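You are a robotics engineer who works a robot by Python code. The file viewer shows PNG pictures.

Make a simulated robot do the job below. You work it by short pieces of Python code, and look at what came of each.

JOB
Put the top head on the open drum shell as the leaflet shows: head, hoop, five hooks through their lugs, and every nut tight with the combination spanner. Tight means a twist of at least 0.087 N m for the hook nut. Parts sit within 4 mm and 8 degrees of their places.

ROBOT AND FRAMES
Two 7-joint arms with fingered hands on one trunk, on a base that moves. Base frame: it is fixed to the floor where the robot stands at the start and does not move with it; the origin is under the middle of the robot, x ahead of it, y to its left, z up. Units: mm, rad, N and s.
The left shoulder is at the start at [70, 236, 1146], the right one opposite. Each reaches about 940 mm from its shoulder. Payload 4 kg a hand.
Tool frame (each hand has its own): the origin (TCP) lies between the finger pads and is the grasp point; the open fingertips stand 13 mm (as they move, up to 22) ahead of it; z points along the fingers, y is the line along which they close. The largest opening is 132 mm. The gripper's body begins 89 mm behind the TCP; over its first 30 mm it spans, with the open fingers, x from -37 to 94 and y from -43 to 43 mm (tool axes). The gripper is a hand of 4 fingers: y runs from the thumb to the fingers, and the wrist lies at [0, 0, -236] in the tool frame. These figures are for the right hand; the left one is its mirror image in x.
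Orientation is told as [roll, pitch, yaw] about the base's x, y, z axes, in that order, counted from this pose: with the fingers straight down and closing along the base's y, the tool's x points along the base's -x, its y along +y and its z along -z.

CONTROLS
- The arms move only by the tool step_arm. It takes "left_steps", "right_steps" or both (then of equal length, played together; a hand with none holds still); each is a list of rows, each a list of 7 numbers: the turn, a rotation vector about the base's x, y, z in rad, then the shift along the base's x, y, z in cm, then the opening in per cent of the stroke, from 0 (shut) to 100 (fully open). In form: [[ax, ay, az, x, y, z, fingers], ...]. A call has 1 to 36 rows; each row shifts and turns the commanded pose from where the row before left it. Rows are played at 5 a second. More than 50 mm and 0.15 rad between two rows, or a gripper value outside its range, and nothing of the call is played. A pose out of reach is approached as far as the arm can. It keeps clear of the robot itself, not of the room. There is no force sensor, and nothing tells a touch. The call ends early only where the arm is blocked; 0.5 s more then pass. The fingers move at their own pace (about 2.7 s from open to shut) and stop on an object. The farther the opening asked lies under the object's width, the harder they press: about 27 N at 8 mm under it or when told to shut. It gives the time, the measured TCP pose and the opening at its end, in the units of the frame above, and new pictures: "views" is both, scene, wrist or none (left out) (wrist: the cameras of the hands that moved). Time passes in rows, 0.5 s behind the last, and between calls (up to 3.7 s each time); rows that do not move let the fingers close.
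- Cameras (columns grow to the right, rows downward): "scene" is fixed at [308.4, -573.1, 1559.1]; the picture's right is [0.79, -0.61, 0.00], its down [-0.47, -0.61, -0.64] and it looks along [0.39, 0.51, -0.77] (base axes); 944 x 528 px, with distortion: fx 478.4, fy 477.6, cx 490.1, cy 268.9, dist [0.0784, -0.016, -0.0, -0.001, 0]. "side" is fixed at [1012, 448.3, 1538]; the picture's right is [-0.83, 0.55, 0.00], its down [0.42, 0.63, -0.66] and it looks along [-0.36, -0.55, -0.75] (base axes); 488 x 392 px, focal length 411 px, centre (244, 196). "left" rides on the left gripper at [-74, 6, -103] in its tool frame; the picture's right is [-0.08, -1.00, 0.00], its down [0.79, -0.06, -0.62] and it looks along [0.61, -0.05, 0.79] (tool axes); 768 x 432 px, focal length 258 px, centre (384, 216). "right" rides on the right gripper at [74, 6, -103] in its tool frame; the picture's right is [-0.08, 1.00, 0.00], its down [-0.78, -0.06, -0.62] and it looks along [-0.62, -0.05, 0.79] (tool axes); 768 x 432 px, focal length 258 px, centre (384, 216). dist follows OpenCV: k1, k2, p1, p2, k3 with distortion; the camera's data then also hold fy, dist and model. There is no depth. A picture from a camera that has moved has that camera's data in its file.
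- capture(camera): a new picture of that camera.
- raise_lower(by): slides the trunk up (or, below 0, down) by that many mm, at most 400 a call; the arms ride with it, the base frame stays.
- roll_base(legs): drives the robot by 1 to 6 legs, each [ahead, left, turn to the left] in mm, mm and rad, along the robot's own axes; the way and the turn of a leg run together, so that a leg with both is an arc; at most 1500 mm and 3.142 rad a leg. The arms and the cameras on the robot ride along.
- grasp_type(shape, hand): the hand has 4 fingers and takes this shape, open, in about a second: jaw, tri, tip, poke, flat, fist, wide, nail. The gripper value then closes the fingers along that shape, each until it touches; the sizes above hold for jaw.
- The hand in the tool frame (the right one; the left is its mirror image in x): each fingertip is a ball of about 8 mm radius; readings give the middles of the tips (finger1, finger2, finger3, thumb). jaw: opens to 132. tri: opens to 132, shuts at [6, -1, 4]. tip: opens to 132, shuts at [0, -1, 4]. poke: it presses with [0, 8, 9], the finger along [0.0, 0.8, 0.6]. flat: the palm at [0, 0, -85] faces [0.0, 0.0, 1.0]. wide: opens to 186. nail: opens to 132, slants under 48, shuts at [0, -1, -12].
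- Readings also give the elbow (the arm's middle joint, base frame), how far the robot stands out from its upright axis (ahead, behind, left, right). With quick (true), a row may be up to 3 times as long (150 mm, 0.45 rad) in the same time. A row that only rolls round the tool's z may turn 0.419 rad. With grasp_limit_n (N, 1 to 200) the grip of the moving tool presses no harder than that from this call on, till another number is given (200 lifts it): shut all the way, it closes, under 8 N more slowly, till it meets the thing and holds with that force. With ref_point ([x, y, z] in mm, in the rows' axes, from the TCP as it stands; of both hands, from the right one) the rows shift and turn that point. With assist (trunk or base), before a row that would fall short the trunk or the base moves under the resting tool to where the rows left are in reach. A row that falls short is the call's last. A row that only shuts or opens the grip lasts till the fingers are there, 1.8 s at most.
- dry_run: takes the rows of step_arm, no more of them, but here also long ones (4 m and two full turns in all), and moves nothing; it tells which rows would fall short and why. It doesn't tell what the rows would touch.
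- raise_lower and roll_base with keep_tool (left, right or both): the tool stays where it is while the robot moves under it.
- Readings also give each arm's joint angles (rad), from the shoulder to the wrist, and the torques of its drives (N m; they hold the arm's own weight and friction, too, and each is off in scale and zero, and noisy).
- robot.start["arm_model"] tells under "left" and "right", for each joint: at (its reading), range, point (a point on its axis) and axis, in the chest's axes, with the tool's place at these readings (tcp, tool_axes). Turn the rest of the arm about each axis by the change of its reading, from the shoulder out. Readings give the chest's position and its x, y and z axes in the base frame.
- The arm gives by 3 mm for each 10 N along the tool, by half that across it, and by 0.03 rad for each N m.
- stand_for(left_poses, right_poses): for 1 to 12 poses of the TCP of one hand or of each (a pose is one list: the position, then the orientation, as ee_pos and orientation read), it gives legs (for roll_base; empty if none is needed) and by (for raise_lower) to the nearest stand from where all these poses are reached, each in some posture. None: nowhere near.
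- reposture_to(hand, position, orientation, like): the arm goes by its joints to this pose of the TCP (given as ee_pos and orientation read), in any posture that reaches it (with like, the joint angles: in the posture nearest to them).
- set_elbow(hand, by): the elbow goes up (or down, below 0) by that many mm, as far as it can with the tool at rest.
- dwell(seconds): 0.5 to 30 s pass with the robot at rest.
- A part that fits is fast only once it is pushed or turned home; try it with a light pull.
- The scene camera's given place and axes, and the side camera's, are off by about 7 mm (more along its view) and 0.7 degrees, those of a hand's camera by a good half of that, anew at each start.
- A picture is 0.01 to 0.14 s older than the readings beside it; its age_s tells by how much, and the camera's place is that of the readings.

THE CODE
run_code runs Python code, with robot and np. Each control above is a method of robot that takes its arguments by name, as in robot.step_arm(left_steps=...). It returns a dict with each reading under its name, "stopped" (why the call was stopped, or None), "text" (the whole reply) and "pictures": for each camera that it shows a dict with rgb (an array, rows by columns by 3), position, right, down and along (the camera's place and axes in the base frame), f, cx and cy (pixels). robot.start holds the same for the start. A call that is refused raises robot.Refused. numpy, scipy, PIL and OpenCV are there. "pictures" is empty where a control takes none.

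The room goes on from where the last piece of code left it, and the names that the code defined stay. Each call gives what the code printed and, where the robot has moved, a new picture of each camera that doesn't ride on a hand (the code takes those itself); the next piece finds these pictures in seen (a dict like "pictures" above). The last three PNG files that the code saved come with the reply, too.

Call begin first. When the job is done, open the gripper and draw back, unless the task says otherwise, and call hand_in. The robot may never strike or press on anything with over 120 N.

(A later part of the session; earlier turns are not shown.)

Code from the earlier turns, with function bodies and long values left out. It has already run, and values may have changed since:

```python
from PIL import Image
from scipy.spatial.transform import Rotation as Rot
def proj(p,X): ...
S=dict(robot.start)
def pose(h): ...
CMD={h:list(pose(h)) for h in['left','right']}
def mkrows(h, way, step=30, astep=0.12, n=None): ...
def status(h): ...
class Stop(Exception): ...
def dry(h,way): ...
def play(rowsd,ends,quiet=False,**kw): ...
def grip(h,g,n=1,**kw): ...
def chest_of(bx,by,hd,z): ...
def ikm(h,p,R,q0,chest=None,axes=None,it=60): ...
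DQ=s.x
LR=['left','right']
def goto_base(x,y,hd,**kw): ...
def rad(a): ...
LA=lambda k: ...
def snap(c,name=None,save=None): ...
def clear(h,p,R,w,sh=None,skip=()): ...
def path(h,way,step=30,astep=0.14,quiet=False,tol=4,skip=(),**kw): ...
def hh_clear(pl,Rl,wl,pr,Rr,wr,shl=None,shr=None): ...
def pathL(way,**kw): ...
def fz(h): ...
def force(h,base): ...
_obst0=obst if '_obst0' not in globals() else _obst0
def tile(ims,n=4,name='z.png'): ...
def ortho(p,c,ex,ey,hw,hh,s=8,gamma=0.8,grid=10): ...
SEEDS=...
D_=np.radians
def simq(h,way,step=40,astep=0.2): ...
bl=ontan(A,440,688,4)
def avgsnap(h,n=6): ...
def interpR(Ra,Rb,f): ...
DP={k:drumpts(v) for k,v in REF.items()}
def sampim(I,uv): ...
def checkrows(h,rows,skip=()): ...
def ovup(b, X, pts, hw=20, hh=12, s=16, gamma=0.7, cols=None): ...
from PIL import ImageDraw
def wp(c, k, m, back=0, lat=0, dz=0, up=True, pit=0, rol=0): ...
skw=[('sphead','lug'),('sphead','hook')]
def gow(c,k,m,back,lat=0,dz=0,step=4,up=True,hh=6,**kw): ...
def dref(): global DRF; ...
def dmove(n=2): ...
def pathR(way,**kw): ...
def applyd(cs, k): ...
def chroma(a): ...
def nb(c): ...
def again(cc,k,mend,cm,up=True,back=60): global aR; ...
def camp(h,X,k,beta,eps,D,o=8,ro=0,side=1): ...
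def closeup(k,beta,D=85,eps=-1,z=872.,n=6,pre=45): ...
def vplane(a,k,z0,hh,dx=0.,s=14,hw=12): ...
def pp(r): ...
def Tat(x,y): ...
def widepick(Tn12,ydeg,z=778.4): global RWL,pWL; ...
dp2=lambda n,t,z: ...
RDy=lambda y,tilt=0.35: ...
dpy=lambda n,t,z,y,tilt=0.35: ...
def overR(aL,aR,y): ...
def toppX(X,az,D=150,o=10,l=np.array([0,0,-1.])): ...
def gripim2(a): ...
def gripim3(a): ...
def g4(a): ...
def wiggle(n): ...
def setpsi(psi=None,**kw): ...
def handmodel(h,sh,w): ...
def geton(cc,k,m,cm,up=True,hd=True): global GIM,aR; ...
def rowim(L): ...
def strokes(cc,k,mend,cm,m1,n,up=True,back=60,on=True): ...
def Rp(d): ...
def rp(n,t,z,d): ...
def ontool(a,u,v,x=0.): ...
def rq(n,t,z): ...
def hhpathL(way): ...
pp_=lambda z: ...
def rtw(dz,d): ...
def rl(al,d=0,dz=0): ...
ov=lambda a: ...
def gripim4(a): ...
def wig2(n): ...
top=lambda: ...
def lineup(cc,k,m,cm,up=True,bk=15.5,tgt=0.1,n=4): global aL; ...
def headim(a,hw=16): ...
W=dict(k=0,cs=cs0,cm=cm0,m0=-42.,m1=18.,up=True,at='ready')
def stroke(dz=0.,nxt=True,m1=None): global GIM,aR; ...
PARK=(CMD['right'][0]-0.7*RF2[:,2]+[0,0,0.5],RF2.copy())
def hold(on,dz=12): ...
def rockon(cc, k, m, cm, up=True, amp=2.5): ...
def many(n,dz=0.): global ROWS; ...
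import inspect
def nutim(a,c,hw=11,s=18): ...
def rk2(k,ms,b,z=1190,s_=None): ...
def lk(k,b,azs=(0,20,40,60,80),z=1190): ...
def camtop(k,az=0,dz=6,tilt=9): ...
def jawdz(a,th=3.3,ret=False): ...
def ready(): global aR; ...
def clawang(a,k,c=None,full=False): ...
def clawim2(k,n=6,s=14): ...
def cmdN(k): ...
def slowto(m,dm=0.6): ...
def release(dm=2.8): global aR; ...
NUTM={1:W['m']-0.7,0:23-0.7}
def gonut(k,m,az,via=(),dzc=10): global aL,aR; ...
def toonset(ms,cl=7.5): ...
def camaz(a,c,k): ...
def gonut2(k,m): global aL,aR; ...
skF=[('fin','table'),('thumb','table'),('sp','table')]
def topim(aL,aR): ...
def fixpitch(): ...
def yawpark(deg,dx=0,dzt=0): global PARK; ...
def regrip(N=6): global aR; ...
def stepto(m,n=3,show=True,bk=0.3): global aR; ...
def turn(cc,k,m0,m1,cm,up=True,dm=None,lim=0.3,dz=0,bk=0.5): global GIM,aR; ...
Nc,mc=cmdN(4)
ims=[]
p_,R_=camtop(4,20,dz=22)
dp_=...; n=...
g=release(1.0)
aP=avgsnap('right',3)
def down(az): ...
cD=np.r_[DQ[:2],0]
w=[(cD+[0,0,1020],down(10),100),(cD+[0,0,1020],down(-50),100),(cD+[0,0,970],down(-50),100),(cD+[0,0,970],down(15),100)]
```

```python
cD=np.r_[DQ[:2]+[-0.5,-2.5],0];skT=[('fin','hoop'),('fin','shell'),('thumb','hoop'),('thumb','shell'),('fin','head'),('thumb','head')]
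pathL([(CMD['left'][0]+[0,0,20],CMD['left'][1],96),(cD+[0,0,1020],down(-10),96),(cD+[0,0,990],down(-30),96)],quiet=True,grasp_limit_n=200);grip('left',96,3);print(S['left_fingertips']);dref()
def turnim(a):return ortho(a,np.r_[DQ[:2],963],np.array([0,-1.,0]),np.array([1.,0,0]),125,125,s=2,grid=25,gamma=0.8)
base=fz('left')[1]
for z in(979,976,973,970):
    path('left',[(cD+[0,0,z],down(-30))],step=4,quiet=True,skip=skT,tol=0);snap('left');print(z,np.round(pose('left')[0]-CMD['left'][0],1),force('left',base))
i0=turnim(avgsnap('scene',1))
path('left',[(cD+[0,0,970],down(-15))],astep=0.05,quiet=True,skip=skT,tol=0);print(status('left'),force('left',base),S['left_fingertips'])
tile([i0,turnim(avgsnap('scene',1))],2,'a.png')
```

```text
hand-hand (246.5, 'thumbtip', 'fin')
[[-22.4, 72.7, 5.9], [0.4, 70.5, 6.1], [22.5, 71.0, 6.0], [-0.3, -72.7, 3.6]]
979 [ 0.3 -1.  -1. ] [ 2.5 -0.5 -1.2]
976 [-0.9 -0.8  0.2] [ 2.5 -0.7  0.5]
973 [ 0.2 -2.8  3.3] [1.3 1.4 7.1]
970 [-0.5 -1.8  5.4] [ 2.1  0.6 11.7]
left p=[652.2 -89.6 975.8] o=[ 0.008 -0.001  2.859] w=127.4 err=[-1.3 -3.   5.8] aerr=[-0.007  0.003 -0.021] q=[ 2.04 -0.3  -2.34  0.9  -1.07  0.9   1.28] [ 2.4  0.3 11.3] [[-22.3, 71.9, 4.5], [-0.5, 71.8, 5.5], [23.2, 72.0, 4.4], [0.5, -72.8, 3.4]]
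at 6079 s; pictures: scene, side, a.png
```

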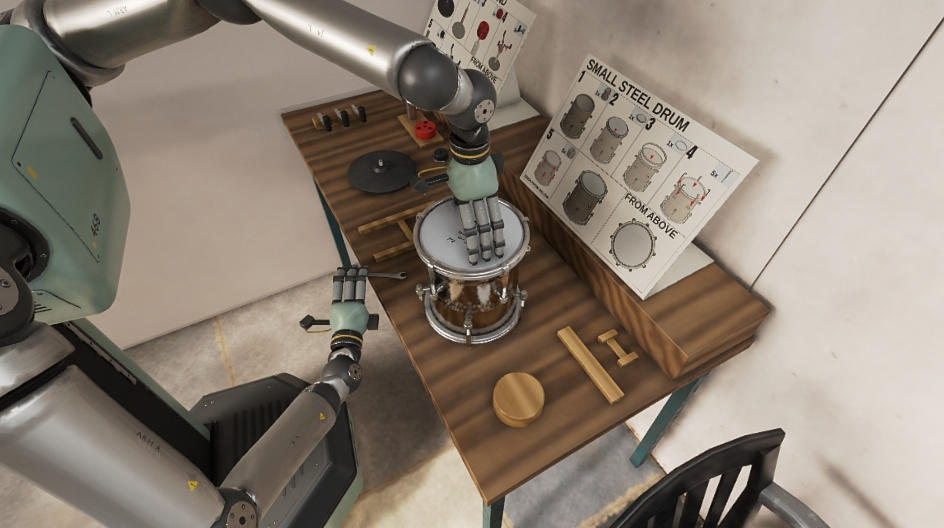

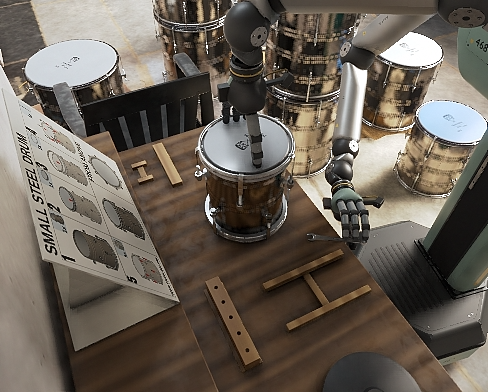

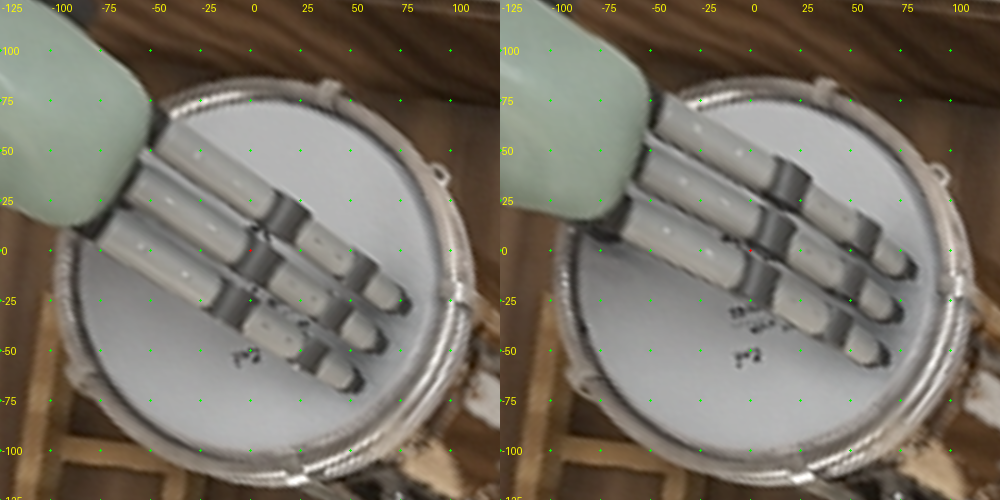

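```python
path('left',[(cD+[0,0,985],down(-15)),(cD+[0,0,1040],down(-15))],step=10,quiet=True,skip=skT,tol=0);grip('left',25,1);print(dmove(3));applyd([],0);print(DQ)
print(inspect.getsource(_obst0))
def thpose(az,inter=0,z=958.5,c=None,tilt=35,RH=102):
    c=cD if c is None else c;u=rad(D_(az));Z=np.array([0,0,1.]);y=-u*np.cos(D_(tilt))+Z*np.sin(D_(tilt));zz=-u*np.sin(D_(tilt))-Z*np.cos(D_(tilt));R=np.c_[np.cross(y,zz),y,zz]
    return c+(RH+8-inter)*u+[0,0,z]-R@np.array([0,-25.8,4.]),R
print(S['left_fingertips'])
for b in[(140,-60,-0.14),(170,-60,-0.14),(120,-20,-0.14)]:
    c,ax=chest_of(*b,1190)
    for h,azs,seed in(('left',(90,115,139,115,90,60,30),S['left_joint angles']),('right',(270,295,319,295,270,240,210),None)):
        best=None
        for s_ in ([np.array(seed)] if seed else SEEDS):
            q=s_;out=[]
            for az in azs:q,mg,j=ikm(h,*thpose(az),q,c,ax,it=40);out.append((az,round(float(mg),2),j))
            sc=min(o[1] for o in out[:-1])
            if best is None or sc>best[0]:best=(sc,out,np.round(q,1))
        print(b,h,best[1:],)
print([(az,clear('right',*thpose(az),33,skip=[('thumb','hoop')])) for az in(319,283,243)],[(az,clear('left',*thpose(az),33,skip=[('thumb','hoop')])) for az in(139,103,63)],hh_clear(*thpose(90),33,*thpose(270),33))
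```

```text
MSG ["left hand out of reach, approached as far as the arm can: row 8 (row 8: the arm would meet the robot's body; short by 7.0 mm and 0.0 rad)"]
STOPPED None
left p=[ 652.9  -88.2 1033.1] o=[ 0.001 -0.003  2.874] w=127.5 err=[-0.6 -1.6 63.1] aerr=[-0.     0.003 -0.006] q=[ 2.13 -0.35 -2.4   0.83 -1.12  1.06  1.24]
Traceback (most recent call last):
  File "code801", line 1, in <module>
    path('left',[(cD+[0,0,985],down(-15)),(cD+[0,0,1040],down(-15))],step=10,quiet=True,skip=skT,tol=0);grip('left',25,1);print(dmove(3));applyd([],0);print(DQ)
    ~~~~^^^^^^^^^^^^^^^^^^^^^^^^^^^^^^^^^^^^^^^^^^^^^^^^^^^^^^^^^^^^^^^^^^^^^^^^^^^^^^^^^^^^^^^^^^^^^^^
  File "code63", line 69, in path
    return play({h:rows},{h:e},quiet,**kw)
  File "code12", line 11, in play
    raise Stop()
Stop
at 6081 s; pictures: scene, side
```

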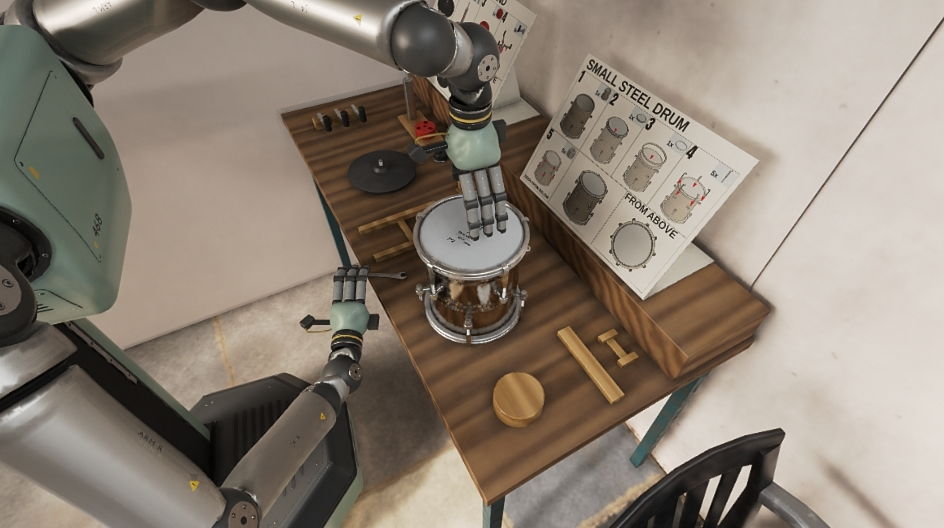

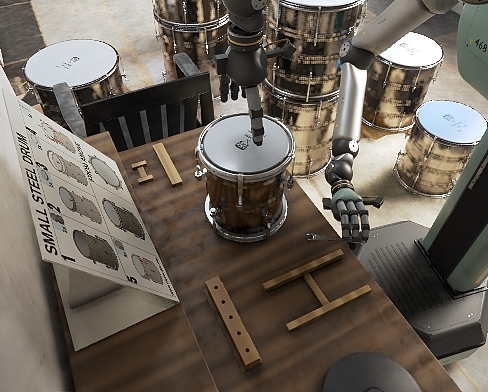

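```python
pathL([(cD+[-40,90,1040],down(5),25)],quiet=True);grip('left',25,2);print(dmove(3));applyd([],0);print(DQ);cD=np.r_[DQ[:2]+[-0.5,-2.5],0]
def thpose(az,inter=0,z=958.5,c=None,tilt=35,RH=102):
    c=cD if c is None else c;u=rad(D_(az));Z=np.array([0,0,1.]);y=-u*np.cos(D_(tilt))+Z*np.sin(D_(tilt));zz=-u*np.sin(D_(tilt))-Z*np.cos(D_(tilt));R=np.c_[np.cross(y,zz),y,zz]
    return c+(RH+8-inter)*u+[0,0,z]-R@np.array([0,-25.8,4.]),R
print(S['left_fingertips'])
for b in[(140,-60,-0.14),(170,-60,-0.14)]:
    c,ax=chest_of(*b,1190)
    for h,azs,seed in(('left',(90,115,139,115,90,60,30),S['left_joint angles']),('right',(270,295,319,295,270,240,210),None)):
        best=None
        for s_ in ([np.array(seed)] if seed else SEEDS):
            q=s_;out=[]
            for az in azs:q,mg,j=ikm(h,*thpose(az),q,c,ax,it=40);out.append((az,round(float(mg),2),j))
            sc=min(o[1] for o in out[:-1])
            if best is None or sc>best[0]:best=(sc,out,np.round(q,1))
        print(b,h,best[1:],)
print([(az,clear('right',*thpose(az),33,skip=[('thumb','hoop')])) for az in(319,283,243)],[(az,clear('left',*thpose(az),33,skip=[('thumb','hoop')])) for az in(139,103,63)],hh_clear(*thpose(90),33,*thpose(270),33))
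```

```text
hand-hand (264.1, 'thumbtip', 'fin')
[0.05 0.02 0.04]
[654.097 -84.03  890.1   106.2     3.366 960.441  87.77 ]
[[-23.8, 23.7, 4.9], [0.0, 23.8, 5.2], [22.7, 24.0, 5.2], [0.3, -28.3, 2.8]]
(140, -60, -0.14) left ([(90, 0.46, 4), (115, 0.13, 4), (139, -0.06, 4), (115, 0.13, 4), (90, 0.46, 4), (60, 0.45, 3), (30, 0.08, 3)], array([ 2. ,  0.1, -2.5,  1. , -1. ,  1.4,  0. ]))
(140, -60, -0.14) right ([(270, 0.29, 5), (295, 0.39, 5), (319, 0.07, 3), (295, 0.46, 5), (270, 0.5, 5), (240, 0.29, 4), (210, 0.08, 4)], array([ 2. ,  0.5, -1.8,  2.4, -1.1, -0.3,  2.8]))
(170, -60, -0.14) left ([(90, 0.35, 4), (115, 0.03, 4), (139, -0.15, 4), (115, 0.03, 4), (90, 0.35, 4), (60, 0.46, 3), (30, 0.22, 3)], array([ 2. ,  0.2, -2.3,  1.2, -1.1,  1.2,  0.1]))
(170, -60, -0.14) right ([(270, 0.52, 3), (295, 0.45, 3), (319, 0.2, 3), (295, 0.46, 5), (270, 0.53, 5), (240, 0.19, 4), (210, -0.02, 4)], array([ 2. ,  0.5, -1.8,  2.5, -1.1, -0.4,  2.9]))
[(319, (0.4, 'thumbtip', 'flange')), (283, (1.4, 'thumbtip', 'flange')), (243, (1.6, 'thumbtip', 'flange'))] [(139, (-2.0, 'thumbtip', 'flange')), (103, (-3.0, 'thumbtip', 'flange')), (63, (-3.2, 'thumbtip', 'flange'))] (113.0, 'findist', 'findist')
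at 6084 s; pictures: scene, side
```

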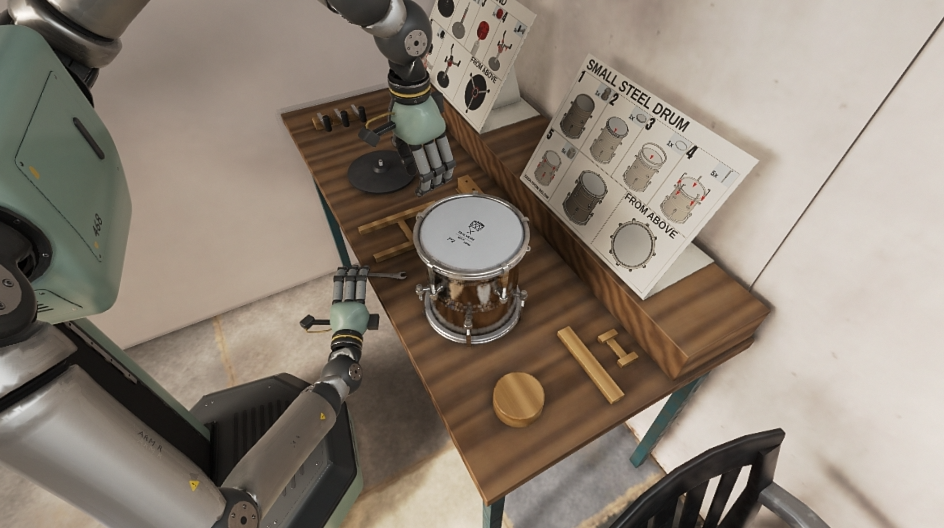

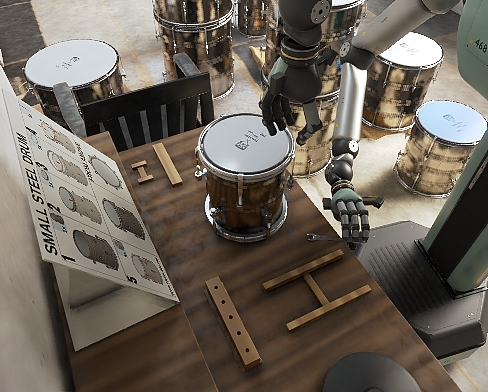

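```python
def thpose(az,inter=0,z=953.5,c=None,tilt=35,RH=101.3):
    c=cD if c is None else c;u=rad(D_(az));Z=np.array([0,0,1.]);y=-u*np.cos(D_(tilt))+Z*np.sin(D_(tilt));zz=-u*np.sin(D_(tilt))-Z*np.cos(D_(tilt));R=np.c_[np.cross(y,zz),y,zz]
    return c+(RH+8-inter)*u+[0,0,z]-R@np.array([0,-26.8,3.7]),R
HOLD=False;PARKB=list(S['robot x, y, heading']);vP=np.r_[PARK[1][:2,2],0];vP/=np.linalg.norm(vP)
pathR([(PARK[0]+[0,0,1]-50*vP,PARK[1])],step=10,quiet=True,skip=skF,tol=0);w=[(PARK[0]-50*vP+[0,-30,160],PARK[1],25),(np.array([450,-40,1060.]),PARK[1],25)];print(dry('right',w)[:200],simq('right',w))
pathR(w,step=45,quiet=True);goto_base(140,-60,-0.14);print(status('left'));print(status('right'))
pl,Rl=thpose(108,-15);pr_,Rr=thpose(288,-15)
wl=[(pl+[0,0,75],Rl),(pl,Rl)]+[thpose(a) for a in(108,115,80,54)];wr=[(np.array([560,-230,1060.]),interpR(CMD['right'][1],Rr,0.6)),(pr_+[0,0,75],Rr),(pr_,Rr)]+[thpose(a) for a in(288,295,260,234)]
print(dry('left',wl)[:300],simq('left',wl));print(dry('right',wr)[:300],simq('right',wr))
```

```text
every row is in reach
right fingertips at the last pose, as now bent (base frame): [[432.0, -24.0, 1076.0], [452.0, -36.0, 1076.0], [470.0, -50.0, 1076.0], [452.0, -36.0, 1042.0]] ((0.15, 4, 9), (46, 'slab', 24), array([ 0.65,  1.43, -1.18,  2.37,  0.19,  0.42,  1.12]))
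base None [143.4, -60.4, -0.138] [[697.7, -128.2, 1038.6], [542.5, -203.4, 1060.9]]
left p=[ 697.7 -128.2 1038.6] o=[-0.001  0.005 -2.879] w=33.8 err=[0. 0. 0.] aerr=[0. 0. 0.] q=[ 2.21  0.06 -2.06  1.41 -1.24  0.69  1.7 ]
right p=[ 542.5 -203.4 1060.9] o=[ 1.661  0.001 -0.431] w=32.7 err=[0. 0. 0.] aerr=[0. 0. 0.] q=[ 0.61  1.44 -1.13  2.38  0.19  0.43  1.12]
every row is in reach
left fingertips at the last pose, as now bent (base frame): [[675.0, -21.0, 983.0], [693.0, -35.0, 983.0], [712.0, -48.0, 983.0], [718.0, -1.0, 956.0]] ((0.15, 4, 8), (64, 'hook3', 24), array([ 1.99,  0.57, -2.16,  1.46, -0.92,  0.94,  0.57]))
every row is in reach
right fingertips at the last pose, as now bent (base frame): [[595.0, -126.0, 982.0], [614.0, -139.0, 983.0], [633.0, -153.0, 982.0], [590.0, -173.0, 954.0]] ((0.2, 4, 0), (64, 'hook1', 24), array([ 1.79,  0.82, -1.68,  2.27, -0.94, -0.09,  1.96]))
at 6090 s; pictures: scene, side
```

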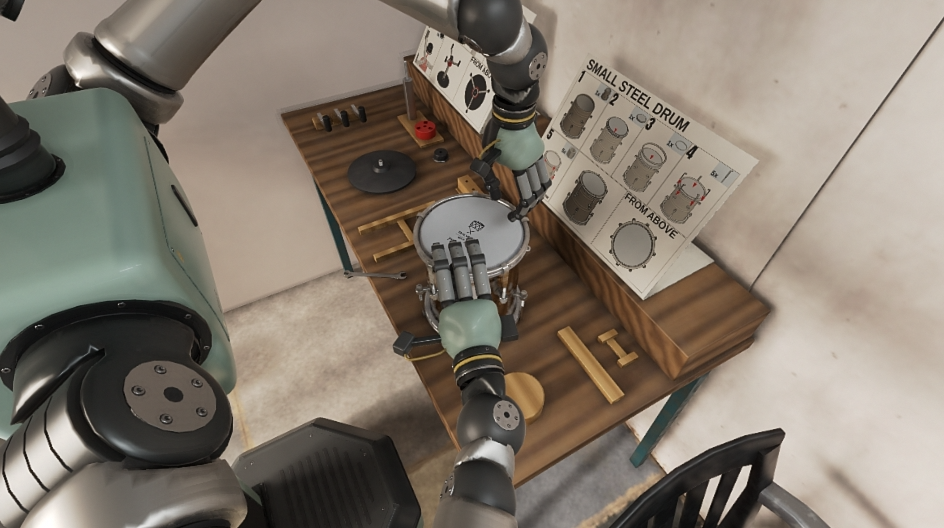

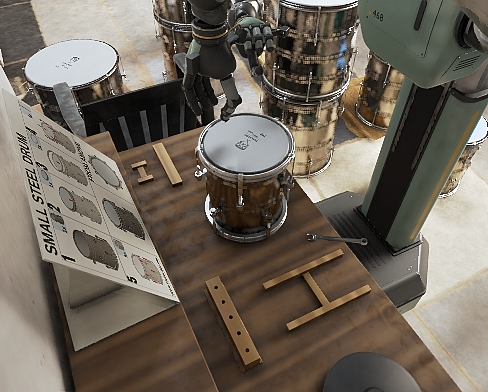

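```python
skW=[('thumbtip','flange'),('thumbtip','hoop')]
def both(wl,wr,n=1,tol=3,skip=skW):
    rl,el=mkrows('left',wl,n=n);rr,er=mkrows('right',wr,n=n)
    for h,r_ in(('left',rl),('right',rr)):
        c=checkrows(h,r_,skip)
        if c[0]<tol:print('REFUSED',h,c);raise Stop()
    return play({'left':rl,'right':rr},{'left':el,'right':er},True)
pathL([(pl+[0,0,75],Rl),(pl,Rl)],quiet=True,tol=6);pathR(wr[:3],quiet=True,tol=6)
both([thpose(108,-8)],[thpose(288,-8)],2)
ims=[]
for h,az in(('left',108),('right',288)):
    a=avgsnap(h,2);X=cD+105*rad(D_(az))+[0,0,955];T=a['tp']+a['tR']@np.array(S[h+'_fingertips'][3]);print(h,np.round(T-cD,1),round(np.hypot(*(T-cD)[:2]),1));ims.append(ovup(a,X,[T,T+[0,0,8],T-[0,0,8]],40,28,8))
tile(ims,2,'a.png')
```

```text
hand-hand (87.7, 'cam', 'fintip')
left [-34.4 111.1 954.9] 116.3
right [  37.3 -109.5  952.7] 115.6
at 6098 s; pictures: scene, side, a.png
```

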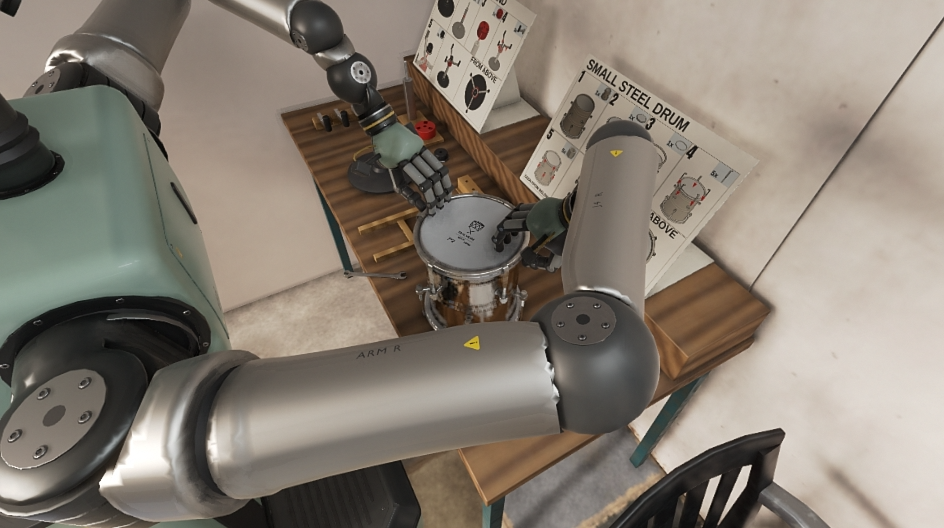

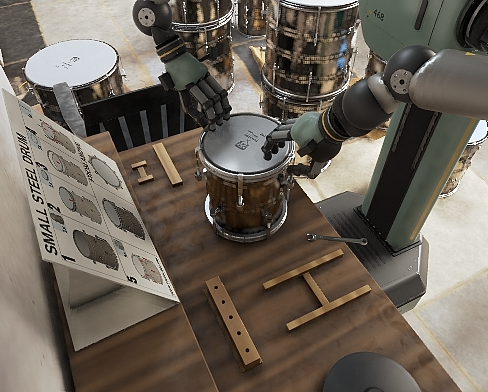

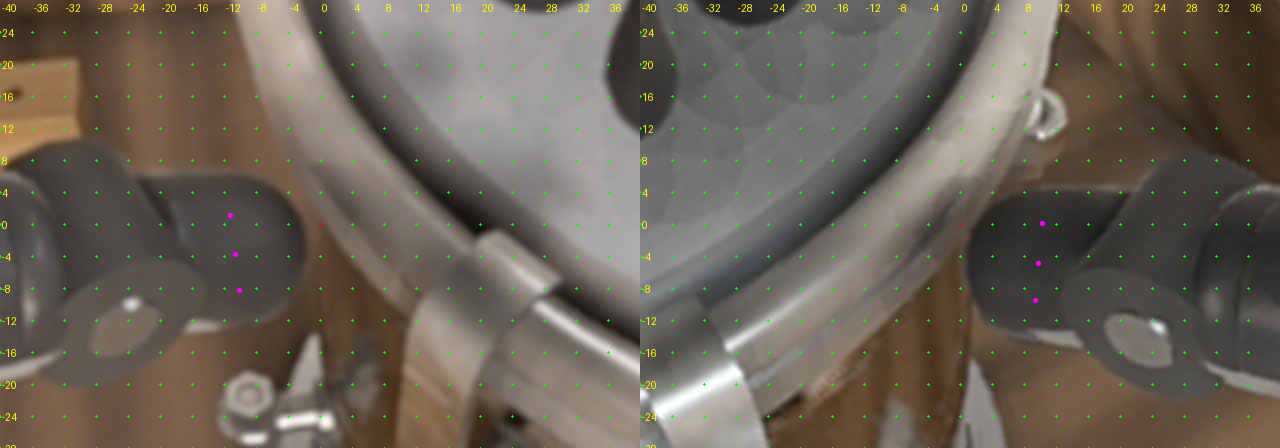

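```python
def thim(az):
    out=[]
    for h,a_ in(('left',az),('right',az+180)):
        a=snap(h);out.append(ovup(a,cD+105*rad(D_(a_))+[0,0,955],[],40,22,6))
    return out
def errs():return [np.round(pose(h)[0]-CMD[h][0],1).tolist() for h in LR],[S[h+'_fingertips'][3][1] for h in LR]
def sweep(a0,a1,it=3.5):
    n=int(np.ceil(abs(a1-a0)/3.5));az=np.linspace(a0,a1,n+1)[1:];both([thpose(a,it) for a in az],[thpose(a+180,it) for a in az])
def squeeze(az,it=3.5):s=[-5,-3,-1,1,2.5,it];both([thpose(az,i) for i in s],[thpose(az+180,i) for i in s])
def unsq(az):s=[1,-2,-6,-12,-18];both([thpose(az,i) for i in s],[thpose(az+180,i) for i in s])
bl,br=fz('left')[1],fz('right')[1];squeeze(108);ims=thim(108);print(errs(),force('left',bl),force('right',br))
sweep(108,98);ims+=thim(98);print(errs());tile(ims,2,'a.png')
```

```text
REFUSED left (-2.3, 'thumbdist', 'hoop', 5)
Traceback (most recent call last):
  File "code805", line 11, in <module>
    bl,br=fz('left')[1],fz('right')[1];squeeze(108);ims=thim(108);print(errs(),force('left',bl),force('right',br))
                                       ~~~~~~~^^^^^
  File "code805", line 9, in squeeze
    def squeeze(az,it=3.5):s=[-5,-3,-1,1,2.5,it];both([thpose(az,i) for i in s],[thpose(az+180,i) for i in s])
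                                                 ~~~~^^^^^^^^^^^^^^^^^^^^^^^^^^^^^^^^^^^^^^^^^^^^^^^^^^^^^^^^^
  File "code804", line 6, in both
    if c[0]<tol:print('REFUSED',h,c);raise Stop()
                                     ^^^^^^^^^^^^
Stop
at 6098 s; pictures: none, as the robot has not moved
```

```python
skW[:]=[('thumbtip','flange'),('thumbtip','hoop'),('thumbdist','flange'),('thumbdist','hoop')]
bl,br=fz('left')[1],fz('right')[1];squeeze(108);ims=thim(108);print(errs(),force('left',bl),force('right',br))
sweep(108,98);ims+=thim(98);print(errs());tile(ims,2,'a.png')
```

```text
([[0.4, 0.8, 1.7], [0.9, -1.7, 3.2]], [-28.9, -29.2]) [-1.9  9.2  3.7] [  1.1 -10.4   6.6]
([[2.4, 0.7, 1.1], [3.9, -1.2, 1.8]], [-29.1, -28.9])
at 6101 s; pictures: scene, side, a.png
```

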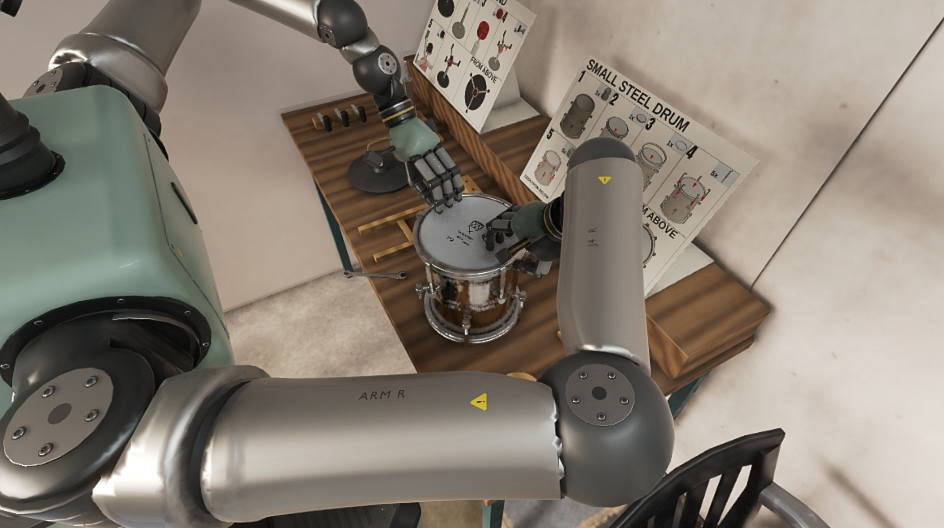

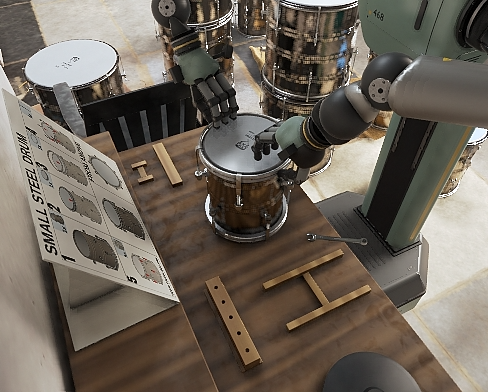

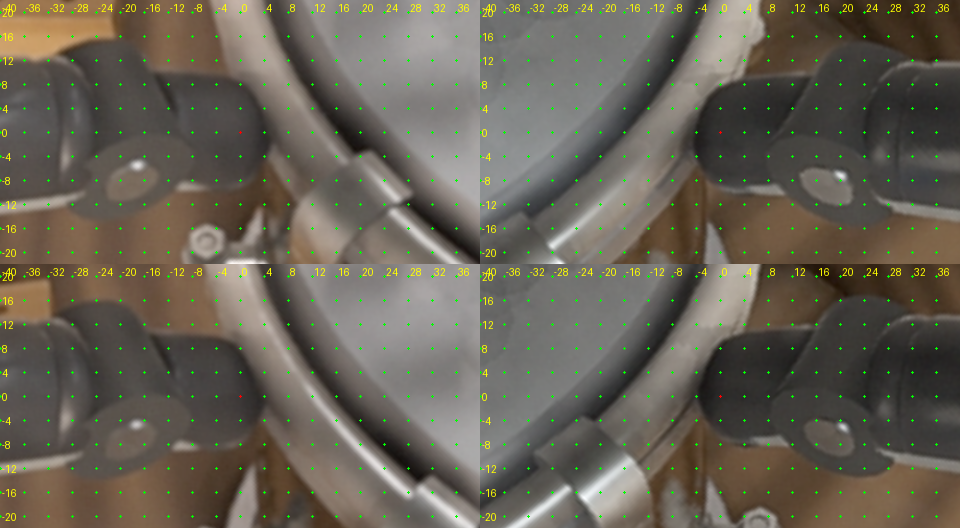

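```python
unsq(98);both([thpose(a,-10,949) for a in(101,104,107)],[thpose(a+180,-10,949) for a in(101,104,107)])
ZT=949.
def sweep(a0,a1,it=6,z=None):
    z=z or ZT;n=int(np.ceil(abs(a1-a0)/3.5));az=np.linspace(a0,a1,n+1)[1:];both([thpose(a,it,z) for a in az],[thpose(a+180,it,z) for a in az])
def squeeze(az,it=6):s=[-5,-3,-1,1,3,it];both([thpose(az,i,ZT) for i in s],[thpose(az+180,i,ZT) for i in s])
def unsq(az):s=[3,0,-4,-10,-18];both([thpose(az,i,ZT) for i in s],[thpose(az+180,i,ZT) for i in s])
snap('left');bl,br=fz('left')[1],fz('right')[1];squeeze(107);ims=thim(107);print(errs(),force('left',bl),force('right',br))
both([thpose(107,6,ZT+2)],[thpose(287,6,ZT+2)]);snap('left');print(errs(),force('left',bl),force('right',br))
sweep(107,99,z=ZT+2);ims+=thim(99);print(errs());tile(ims,2,'a.png')
```

```text
REFUSED left (1.2, 'thumbtip', 'shell', 5)
Traceback (most recent call last):
  File "code807", line 7, in <module>
    snap('left');bl,br=fz('left')[1],fz('right')[1];squeeze(107);ims=thim(107);print(errs(),force('left',bl),force('right',br))
                                                    ~~~~~~~^^^^^
  File "code807", line 5, in squeeze
    def squeeze(az,it=6):s=[-5,-3,-1,1,3,it];both([thpose(az,i,ZT) for i in s],[thpose(az+180,i,ZT) for i in s])
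                                             ~~~~^^^^^^^^^^^^^^^^^^^^^^^^^^^^^^^^^^^^^^^^^^^^^^^^^^^^^^^^^^^^^^^
  File "code804", line 6, in both
    if c[0]<tol:print('REFUSED',h,c);raise Stop()
                                     ^^^^^^^^^^^^
Stop
at 6104 s; pictures: scene, side
```

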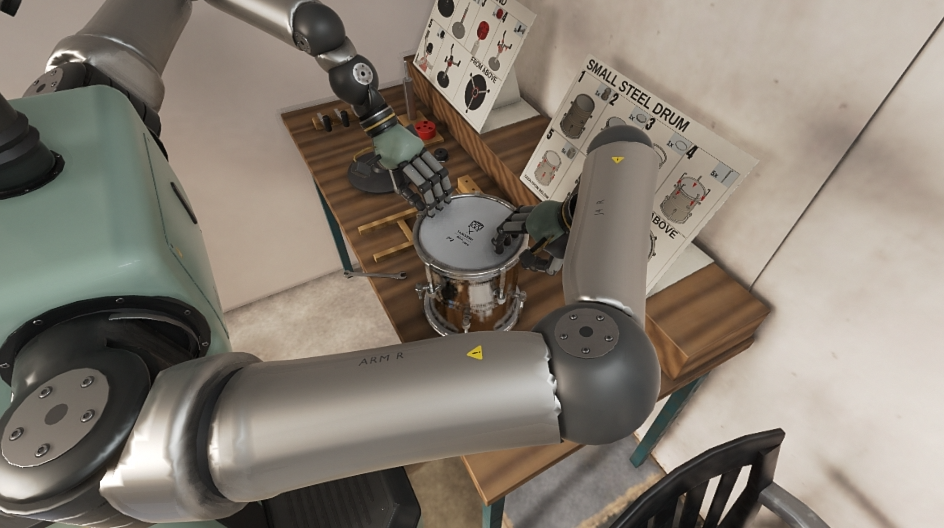

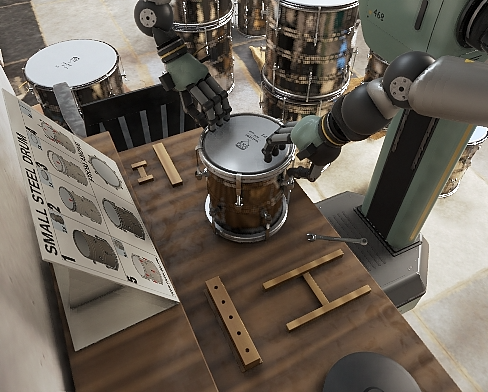

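```python
skW+=[('thumbtip','shell'),('thumbdist','shell')]
snap('left');bl,br=fz('left')[1],fz('right')[1];squeeze(107);ims=thim(107);print(errs(),force('left',bl),force('right',br))
both([thpose(107,6,ZT+2)],[thpose(287,6,ZT+2)]);snap('left');print(errs(),force('left',bl),force('right',br))
sweep(107,99,z=ZT+2);ims+=thim(99);print(errs());tile(ims,2,'a.png')
```

```text
([[-1.8, 0.9, 2.3], [0.9, -4.1, 4.2]], [-29.0, -28.9]) [-7.4 11.3  5.2] [ 3.6 -9.5  4.9]
([[0.5, 0.8, 2.1], [0.4, -3.0, 3.2]], [-30.0, -28.9]) [-5.1  9.9  3.2] [  2.2 -11.4   5.5]
([[-3.2, -0.8, 3.5], [0.6, -4.0, 3.1]], [-30.0, -28.3])
at 6108 s; pictures: scene, side, a.png
```

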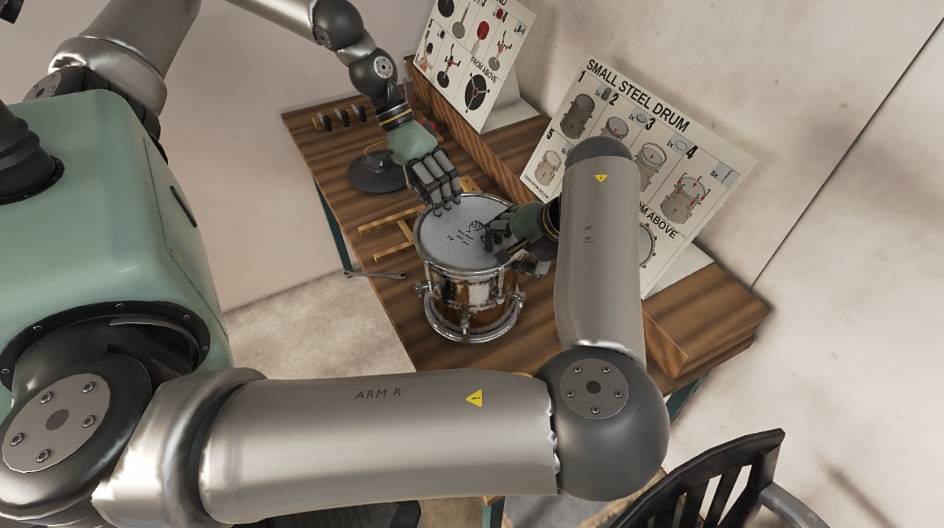

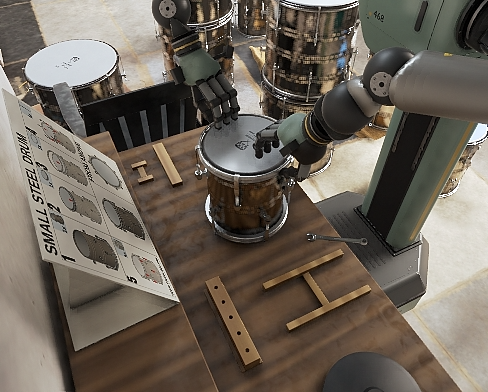

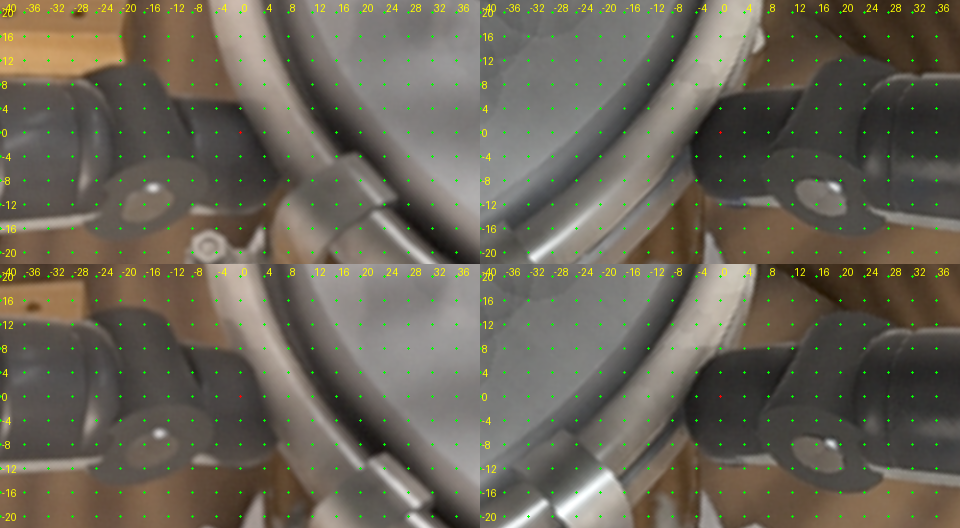

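```python
unsq(99);up=lambda w,dz:(w[0]+[0,0,dz],w[1],50)
def thpose(az,inter=0,z=926,c=None,tilt=55,RH=88.):
    c=cD if c is None else c;u=rad(D_(az));Z=np.array([0,0,1.]);y=-u*np.cos(D_(tilt))+Z*np.sin(D_(tilt));zz=-u*np.sin(D_(tilt))-Z*np.cos(D_(tilt));R=np.c_[np.cross(y,zz),y,zz]
    return c+(RH+8-inter)*u+[0,0,z]-R@np.array([0,-43.2,4.]),R
ZT=926.
both([(CMD['left'][0]+[0,0,25]+15*rad(D_(99)),CMD['left'][1],25)],[(CMD['right'][0]+[0,0,25]+15*rad(D_(279)),CMD['right'][1],25)],2)
for h,o in(('left',0),('right',180)):
    w=[up(thpose(102+o,-45),20),thpose(102+o,-25)]+[thpose(a+o) for a in(102,110,80,50)];print(dry(h,w)[:200],simq(h,w),[clear(h,*thpose(a+o,4),66,skip=skW) for a in(102,)])
print(hh_clear(*thpose(90,4),66,*thpose(270,4),66))
both([up(thpose(102,-45),20)],[up(thpose(282,-45),20)],6);both([thpose(102,-25)],[thpose(282,-25)],4)
def polar(a,a0,a1,z=964,r0=88,r1=116,s=5):
    an=np.arange(a0,a1,0.1);rs=np.arange(r1,r0,-0.2);Q=cD+rs[:,None,None]*np.stack([np.cos(D_(an)),np.sin(D_(an)),0*an],-1)[None]+[0,0,z];uv=proj(a,Q.reshape(-1,3))
    I=np.stack([sampim(a['rgb'][...,c].astype(float),uv).reshape(len(rs),-1) for c in range(3)],-1);im=Image.fromarray((255*(np.clip(I,0,255)/255)**0.7).astype(np.uint8));d=ImageDraw.Draw(im)
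    for t in range(int(np.ceil(a0/5)*5),int(a1),5):x=(t-a0)*10;d.line([x,0,x,8],fill=(255,255,0));d.text((x+2,8),str(t%360),fill=(255,255,0))
    return im
def thim(az):return [polar(snap('left'),az-35,az+35),polar(snap('right'),az+145,az+215)]
tile(thim(102),2,'a.png');print(S['left_fingertips'],errs())
```

```text
every row is in reach
left fingertips at the last pose, as now bent (base frame): [[673.0, -31.0, 982.0], [691.0, -46.0, 982.0], [709.0, -60.0, 982.0], [710.0, -23.0, 941.0]] ((0.17, 4, 4), (39, 'hook3', 24), array([ 1.84,  0.55, -2.2 ,  1.28, -0.69,  1.28,  0.56])) [(10.6, 'thumb', 'flange')]
every row is in reach
right fingertips at the last pose, as now bent (base frame): [[599.0, -114.0, 981.0], [617.0, -128.0, 982.0], [634.0, -143.0, 981.0], [598.0, -151.0, 940.0]] ((0.13, 4, 10), (42, 'hook1', 24), array([ 1.29,  1.03, -1.43,  2.39, -0.63, -0.38,  1.62])) [(14.2, 'thumb', 'flange')]
(71.2, 'fintip', 'fintip')
[[-22.8, 40.7, 5.3], [0.7, 40.5, 4.8], [23.4, 41.7, 5.1], [0.6, -42.3, 3.6]] ([[1.6, -3.1, 1.5], [1.3, 1.8, 0.7]], [-42.3, -42.6])
at 6114 s; pictures: scene, side, a.png
```

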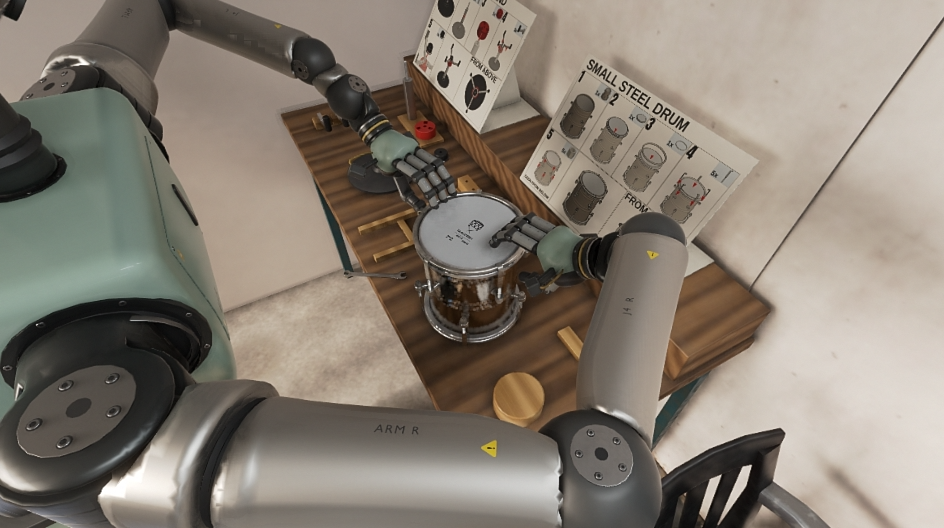

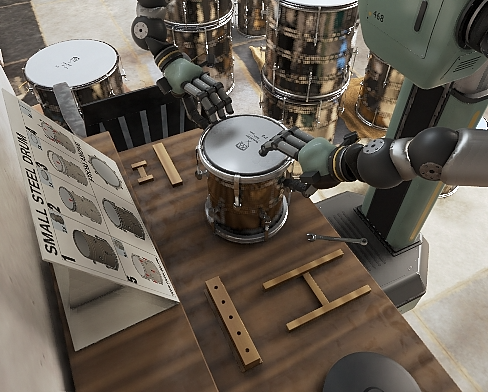

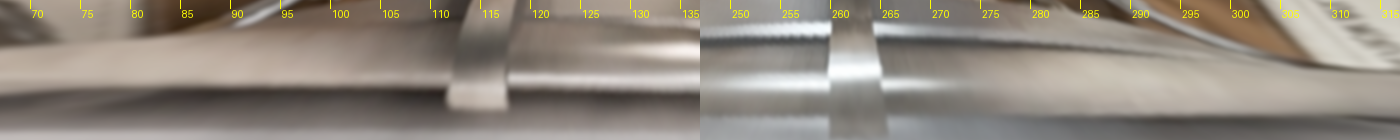

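```python
DRF['x']=np.array([2.5,0,-7.5]);print(dmove(3),dmove(3));applyd([],0);print(DQ,np.degrees(LA(4))%360);cD=np.r_[DQ[:2]+[0,-2],0]
def sweep(a0,a1,it=4):
    n=int(np.ceil(abs(a1-a0)/3.5));az=np.linspace(a0,a1,n+1)[1:];both([thpose(a,it) for a in az],[thpose(a+180,it) for a in az])
def squeeze(az,it=4):s=[-18,-11,-6,-3,-1,1,2.5,it];both([thpose(az,i) for i in s],[thpose(az+180,i) for i in s])
def unsq(az):s=[1,-3,-10,-20,-33];both([thpose(az,i) for i in s],[thpose(az+180,i) for i in s])
snap('left');bl,br=fz('left')[1],fz('right')[1];squeeze(101);ims=thim(101);print(errs(),force('left',bl),force('right',br))
sweep(101,93);ims+=thim(93);print(errs());tile(ims,2,'a.png')
```

```text
[ 0.87  2.56 -3.93] [ 0.87  2.56 -3.94]
[654.968 -81.474 890.1   106.2     3.297 960.441  87.77 ] 116.90925412933638
([[-2.2, 1.0, 2.7], [0.7, -3.1, 2.5]], [-44.0, -44.3]) [-6.5 12.8  4.9] [ 3.2 -9.   4.1]
([[0.5, 1.4, 2.2], [0.3, -2.5, 1.9]], [-44.0, -44.3])
at 6117 s; pictures: scene, side, a.png
```

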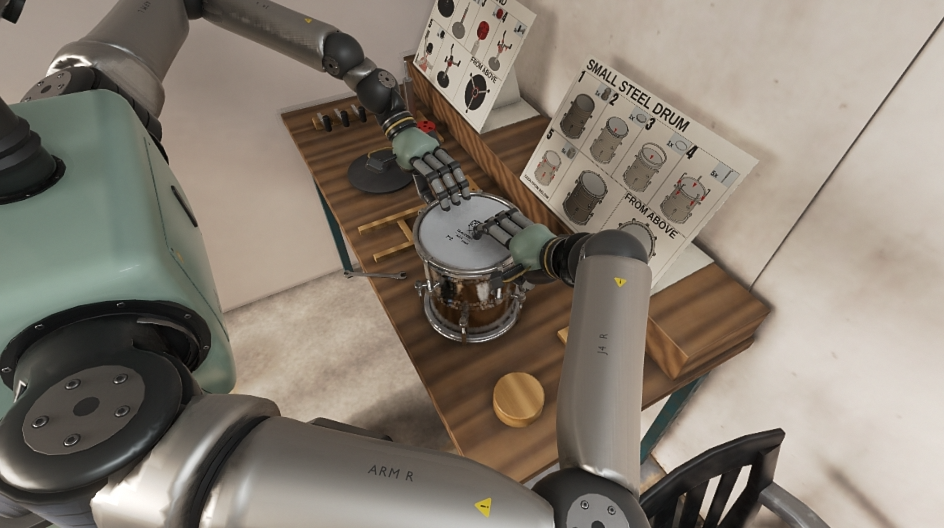

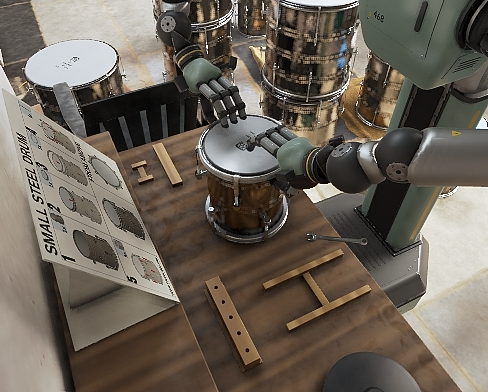

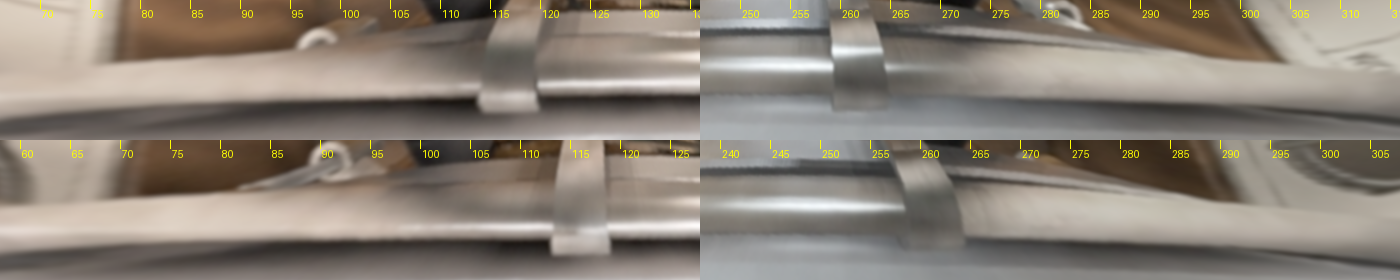

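```python
both([thpose(93,i) for i in(1,-3)]+[thpose(a,-4) for a in(96,99,102)],[thpose(273,i) for i in(1,-3)]+[thpose(a+180,-4) for a in(96,99,102)])
def squeeze(az,it=8,s=(-18,-11,-6,-3,-1,1,3,5,6.5)):s=list(s)+[it];both([thpose(az,i) for i in s],[thpose(az+180,i) for i in s])
def unsq(az):s=[5,2,-2,-10,-20,-33];both([thpose(az,i) for i in s],[thpose(az+180,i) for i in s])
skW+=[('thumb','shell')]
snap('left');bl,br=fz('left')[1],fz('right')[1];squeeze(102,8,(-1,2,4,6));ims=thim(102);print(errs(),force('left',bl),force('right',br))
sweep(102,94,8);ims+=thim(94);print(errs(),S['left_fingertips'][3],S['right_fingertips'][3]);tile(ims,2,'a.png')
```

```text
([[-2.0, 4.2, 3.7], [0.7, -5.2, 3.0]], [-44.8, -43.8]) [-8.5 16.   7.9] [  2.5 -13.9   7.2]
([[1.5, 3.5, 3.8], [-1.2, -4.3, 3.2]], [-44.8, -43.8]) [0.6, -44.8, 3.3] [0.2, -43.8, 3.5]
at 6121 s; pictures: scene, side, a.png
```

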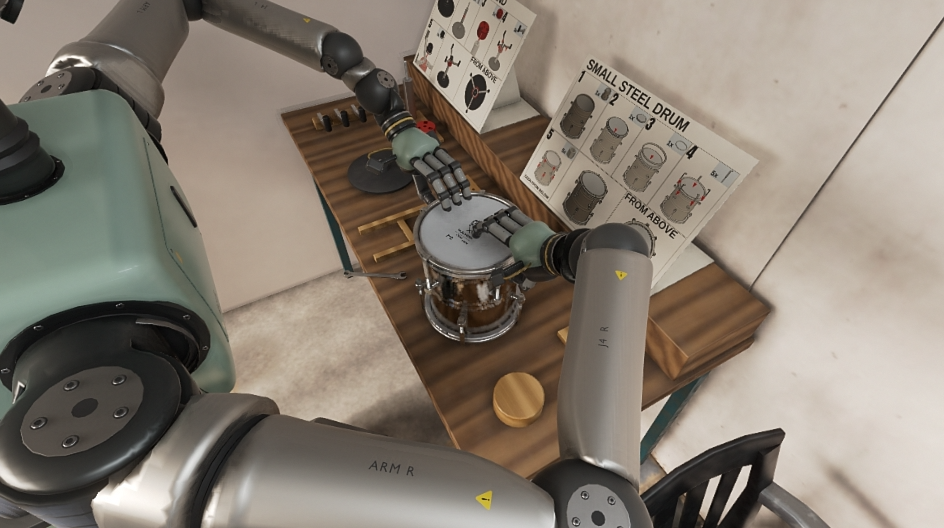

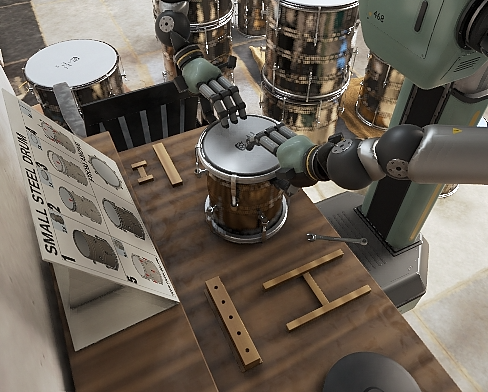

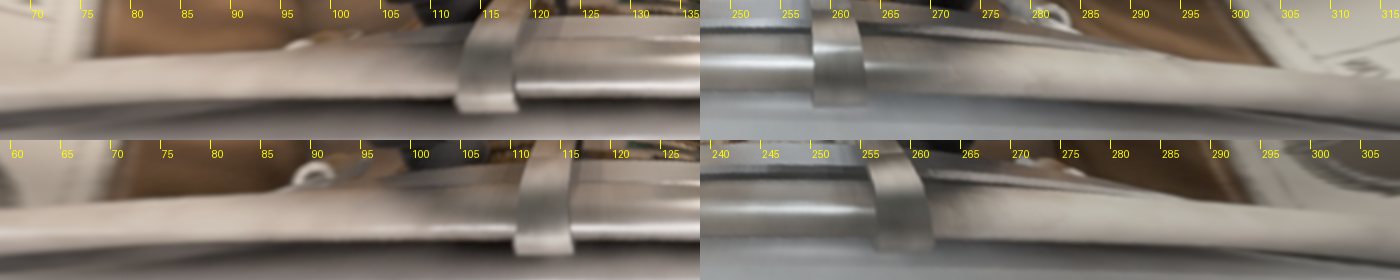

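```python
def replace(a0,a1,it):both([thpose(a0,i) for i in(4,0,-4)]+[thpose(a,-4) for a in np.linspace(a0,a1,4)[1:]]+[thpose(a1,i) for i in(-1,2,5,it)],[thpose(a0+180,i) for i in(4,0,-4)]+[thpose(a+180,-4) for a in np.linspace(a0,a1,4)[1:]]+[thpose(a1+180,i) for i in(-1,2,5,it)])
def aerrs():return [np.round(Rot.from_matrix(pose(h)[1]@CMD[h][1].T).as_rotvec(),3).tolist() for h in LR]
def go2(azs,it,z=926):both([thpose(a,it,z) for a in azs],[thpose(a+180,it,z) for a in azs])
replace(94,100,8);print('start',dmove(2),aerrs())
go2(np.linspace(100,94,13)[1:],8);print('slow',dmove(2),errs(),aerrs())
replace(94,99,8);print(dmove(2));go2([91.5],8);print('quick',dmove(2),errs(),aerrs())
replace(91.5,97,8);go2([97],8,929);go2([97],8,932);print(dmove(2),errs(),force('left',bl),force('right',br));go2([94.5,92,89.5],8,932);print('lift',dmove(2),errs(),aerrs())
tile(thim(89.5),2,'a.png')
```

```text
start [ 1.11 -0.77 -2.6 ] [[0.02, 0.008, 0.008], [-0.019, -0.004, -0.008]]
slow [ 3.65 -0.31 -5.14] ([[-1.3, 2.7, 3.5], [-1.6, -5.1, 3.5]], [-45.3, -43.8]) [[0.023, 0.007, 0.006], [-0.022, -0.001, -0.005]]
[ 4.23 -0.42 -5.53]
quick [ 5.68 -1.77 -9.54] ([[1.2, 2.1, 3.1], [-1.2, -5.6, 1.7]], [-45.3, -43.8]) [[0.017, 0.0, 0.002], [-0.026, -0.009, -0.0]]
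[ 5.6  -2.15 -9.78] ([[-0.1, 3.4, 3.0], [0.8, -4.1, 2.5]], [-45.2, -45.2]) [-4.3 13.9  3.6] [  2.9 -14.2   5.5]
REFUSED right (0.4, 'thumbdist', 'hook1', 2)
Traceback (most recent call last):
  File "code812", line 7, in <module>
    replace(91.5,97,8);go2([97],8,929);go2([97],8,932);print(dmove(2),errs(),force('left',bl),force('right',br));go2([94.5,92,89.5],8,932);print('lift',dmove(2),errs(),aerrs())
                                                                                                                 ~~~^^^^^^^^^^^^^^^^^^^^^^
  File "code812", line 3, in go2
    def go2(azs,it,z=926):both([thpose(a,it,z) for a in azs],[thpose(a+180,it,z) for a in azs])
                          ~~~~^^^^^^^^^^^^^^^^^^^^^^^^^^^^^^^^^^^^^^^^^^^^^^^^^^^^^^^^^^^^^^^^^
  File "code804", line 6, in both
    if c[0]<tol:print('REFUSED',h,c);raise Stop()
                                     ^^^^^^^^^^^^
Stop
at 6135 s; pictures: scene, side
```

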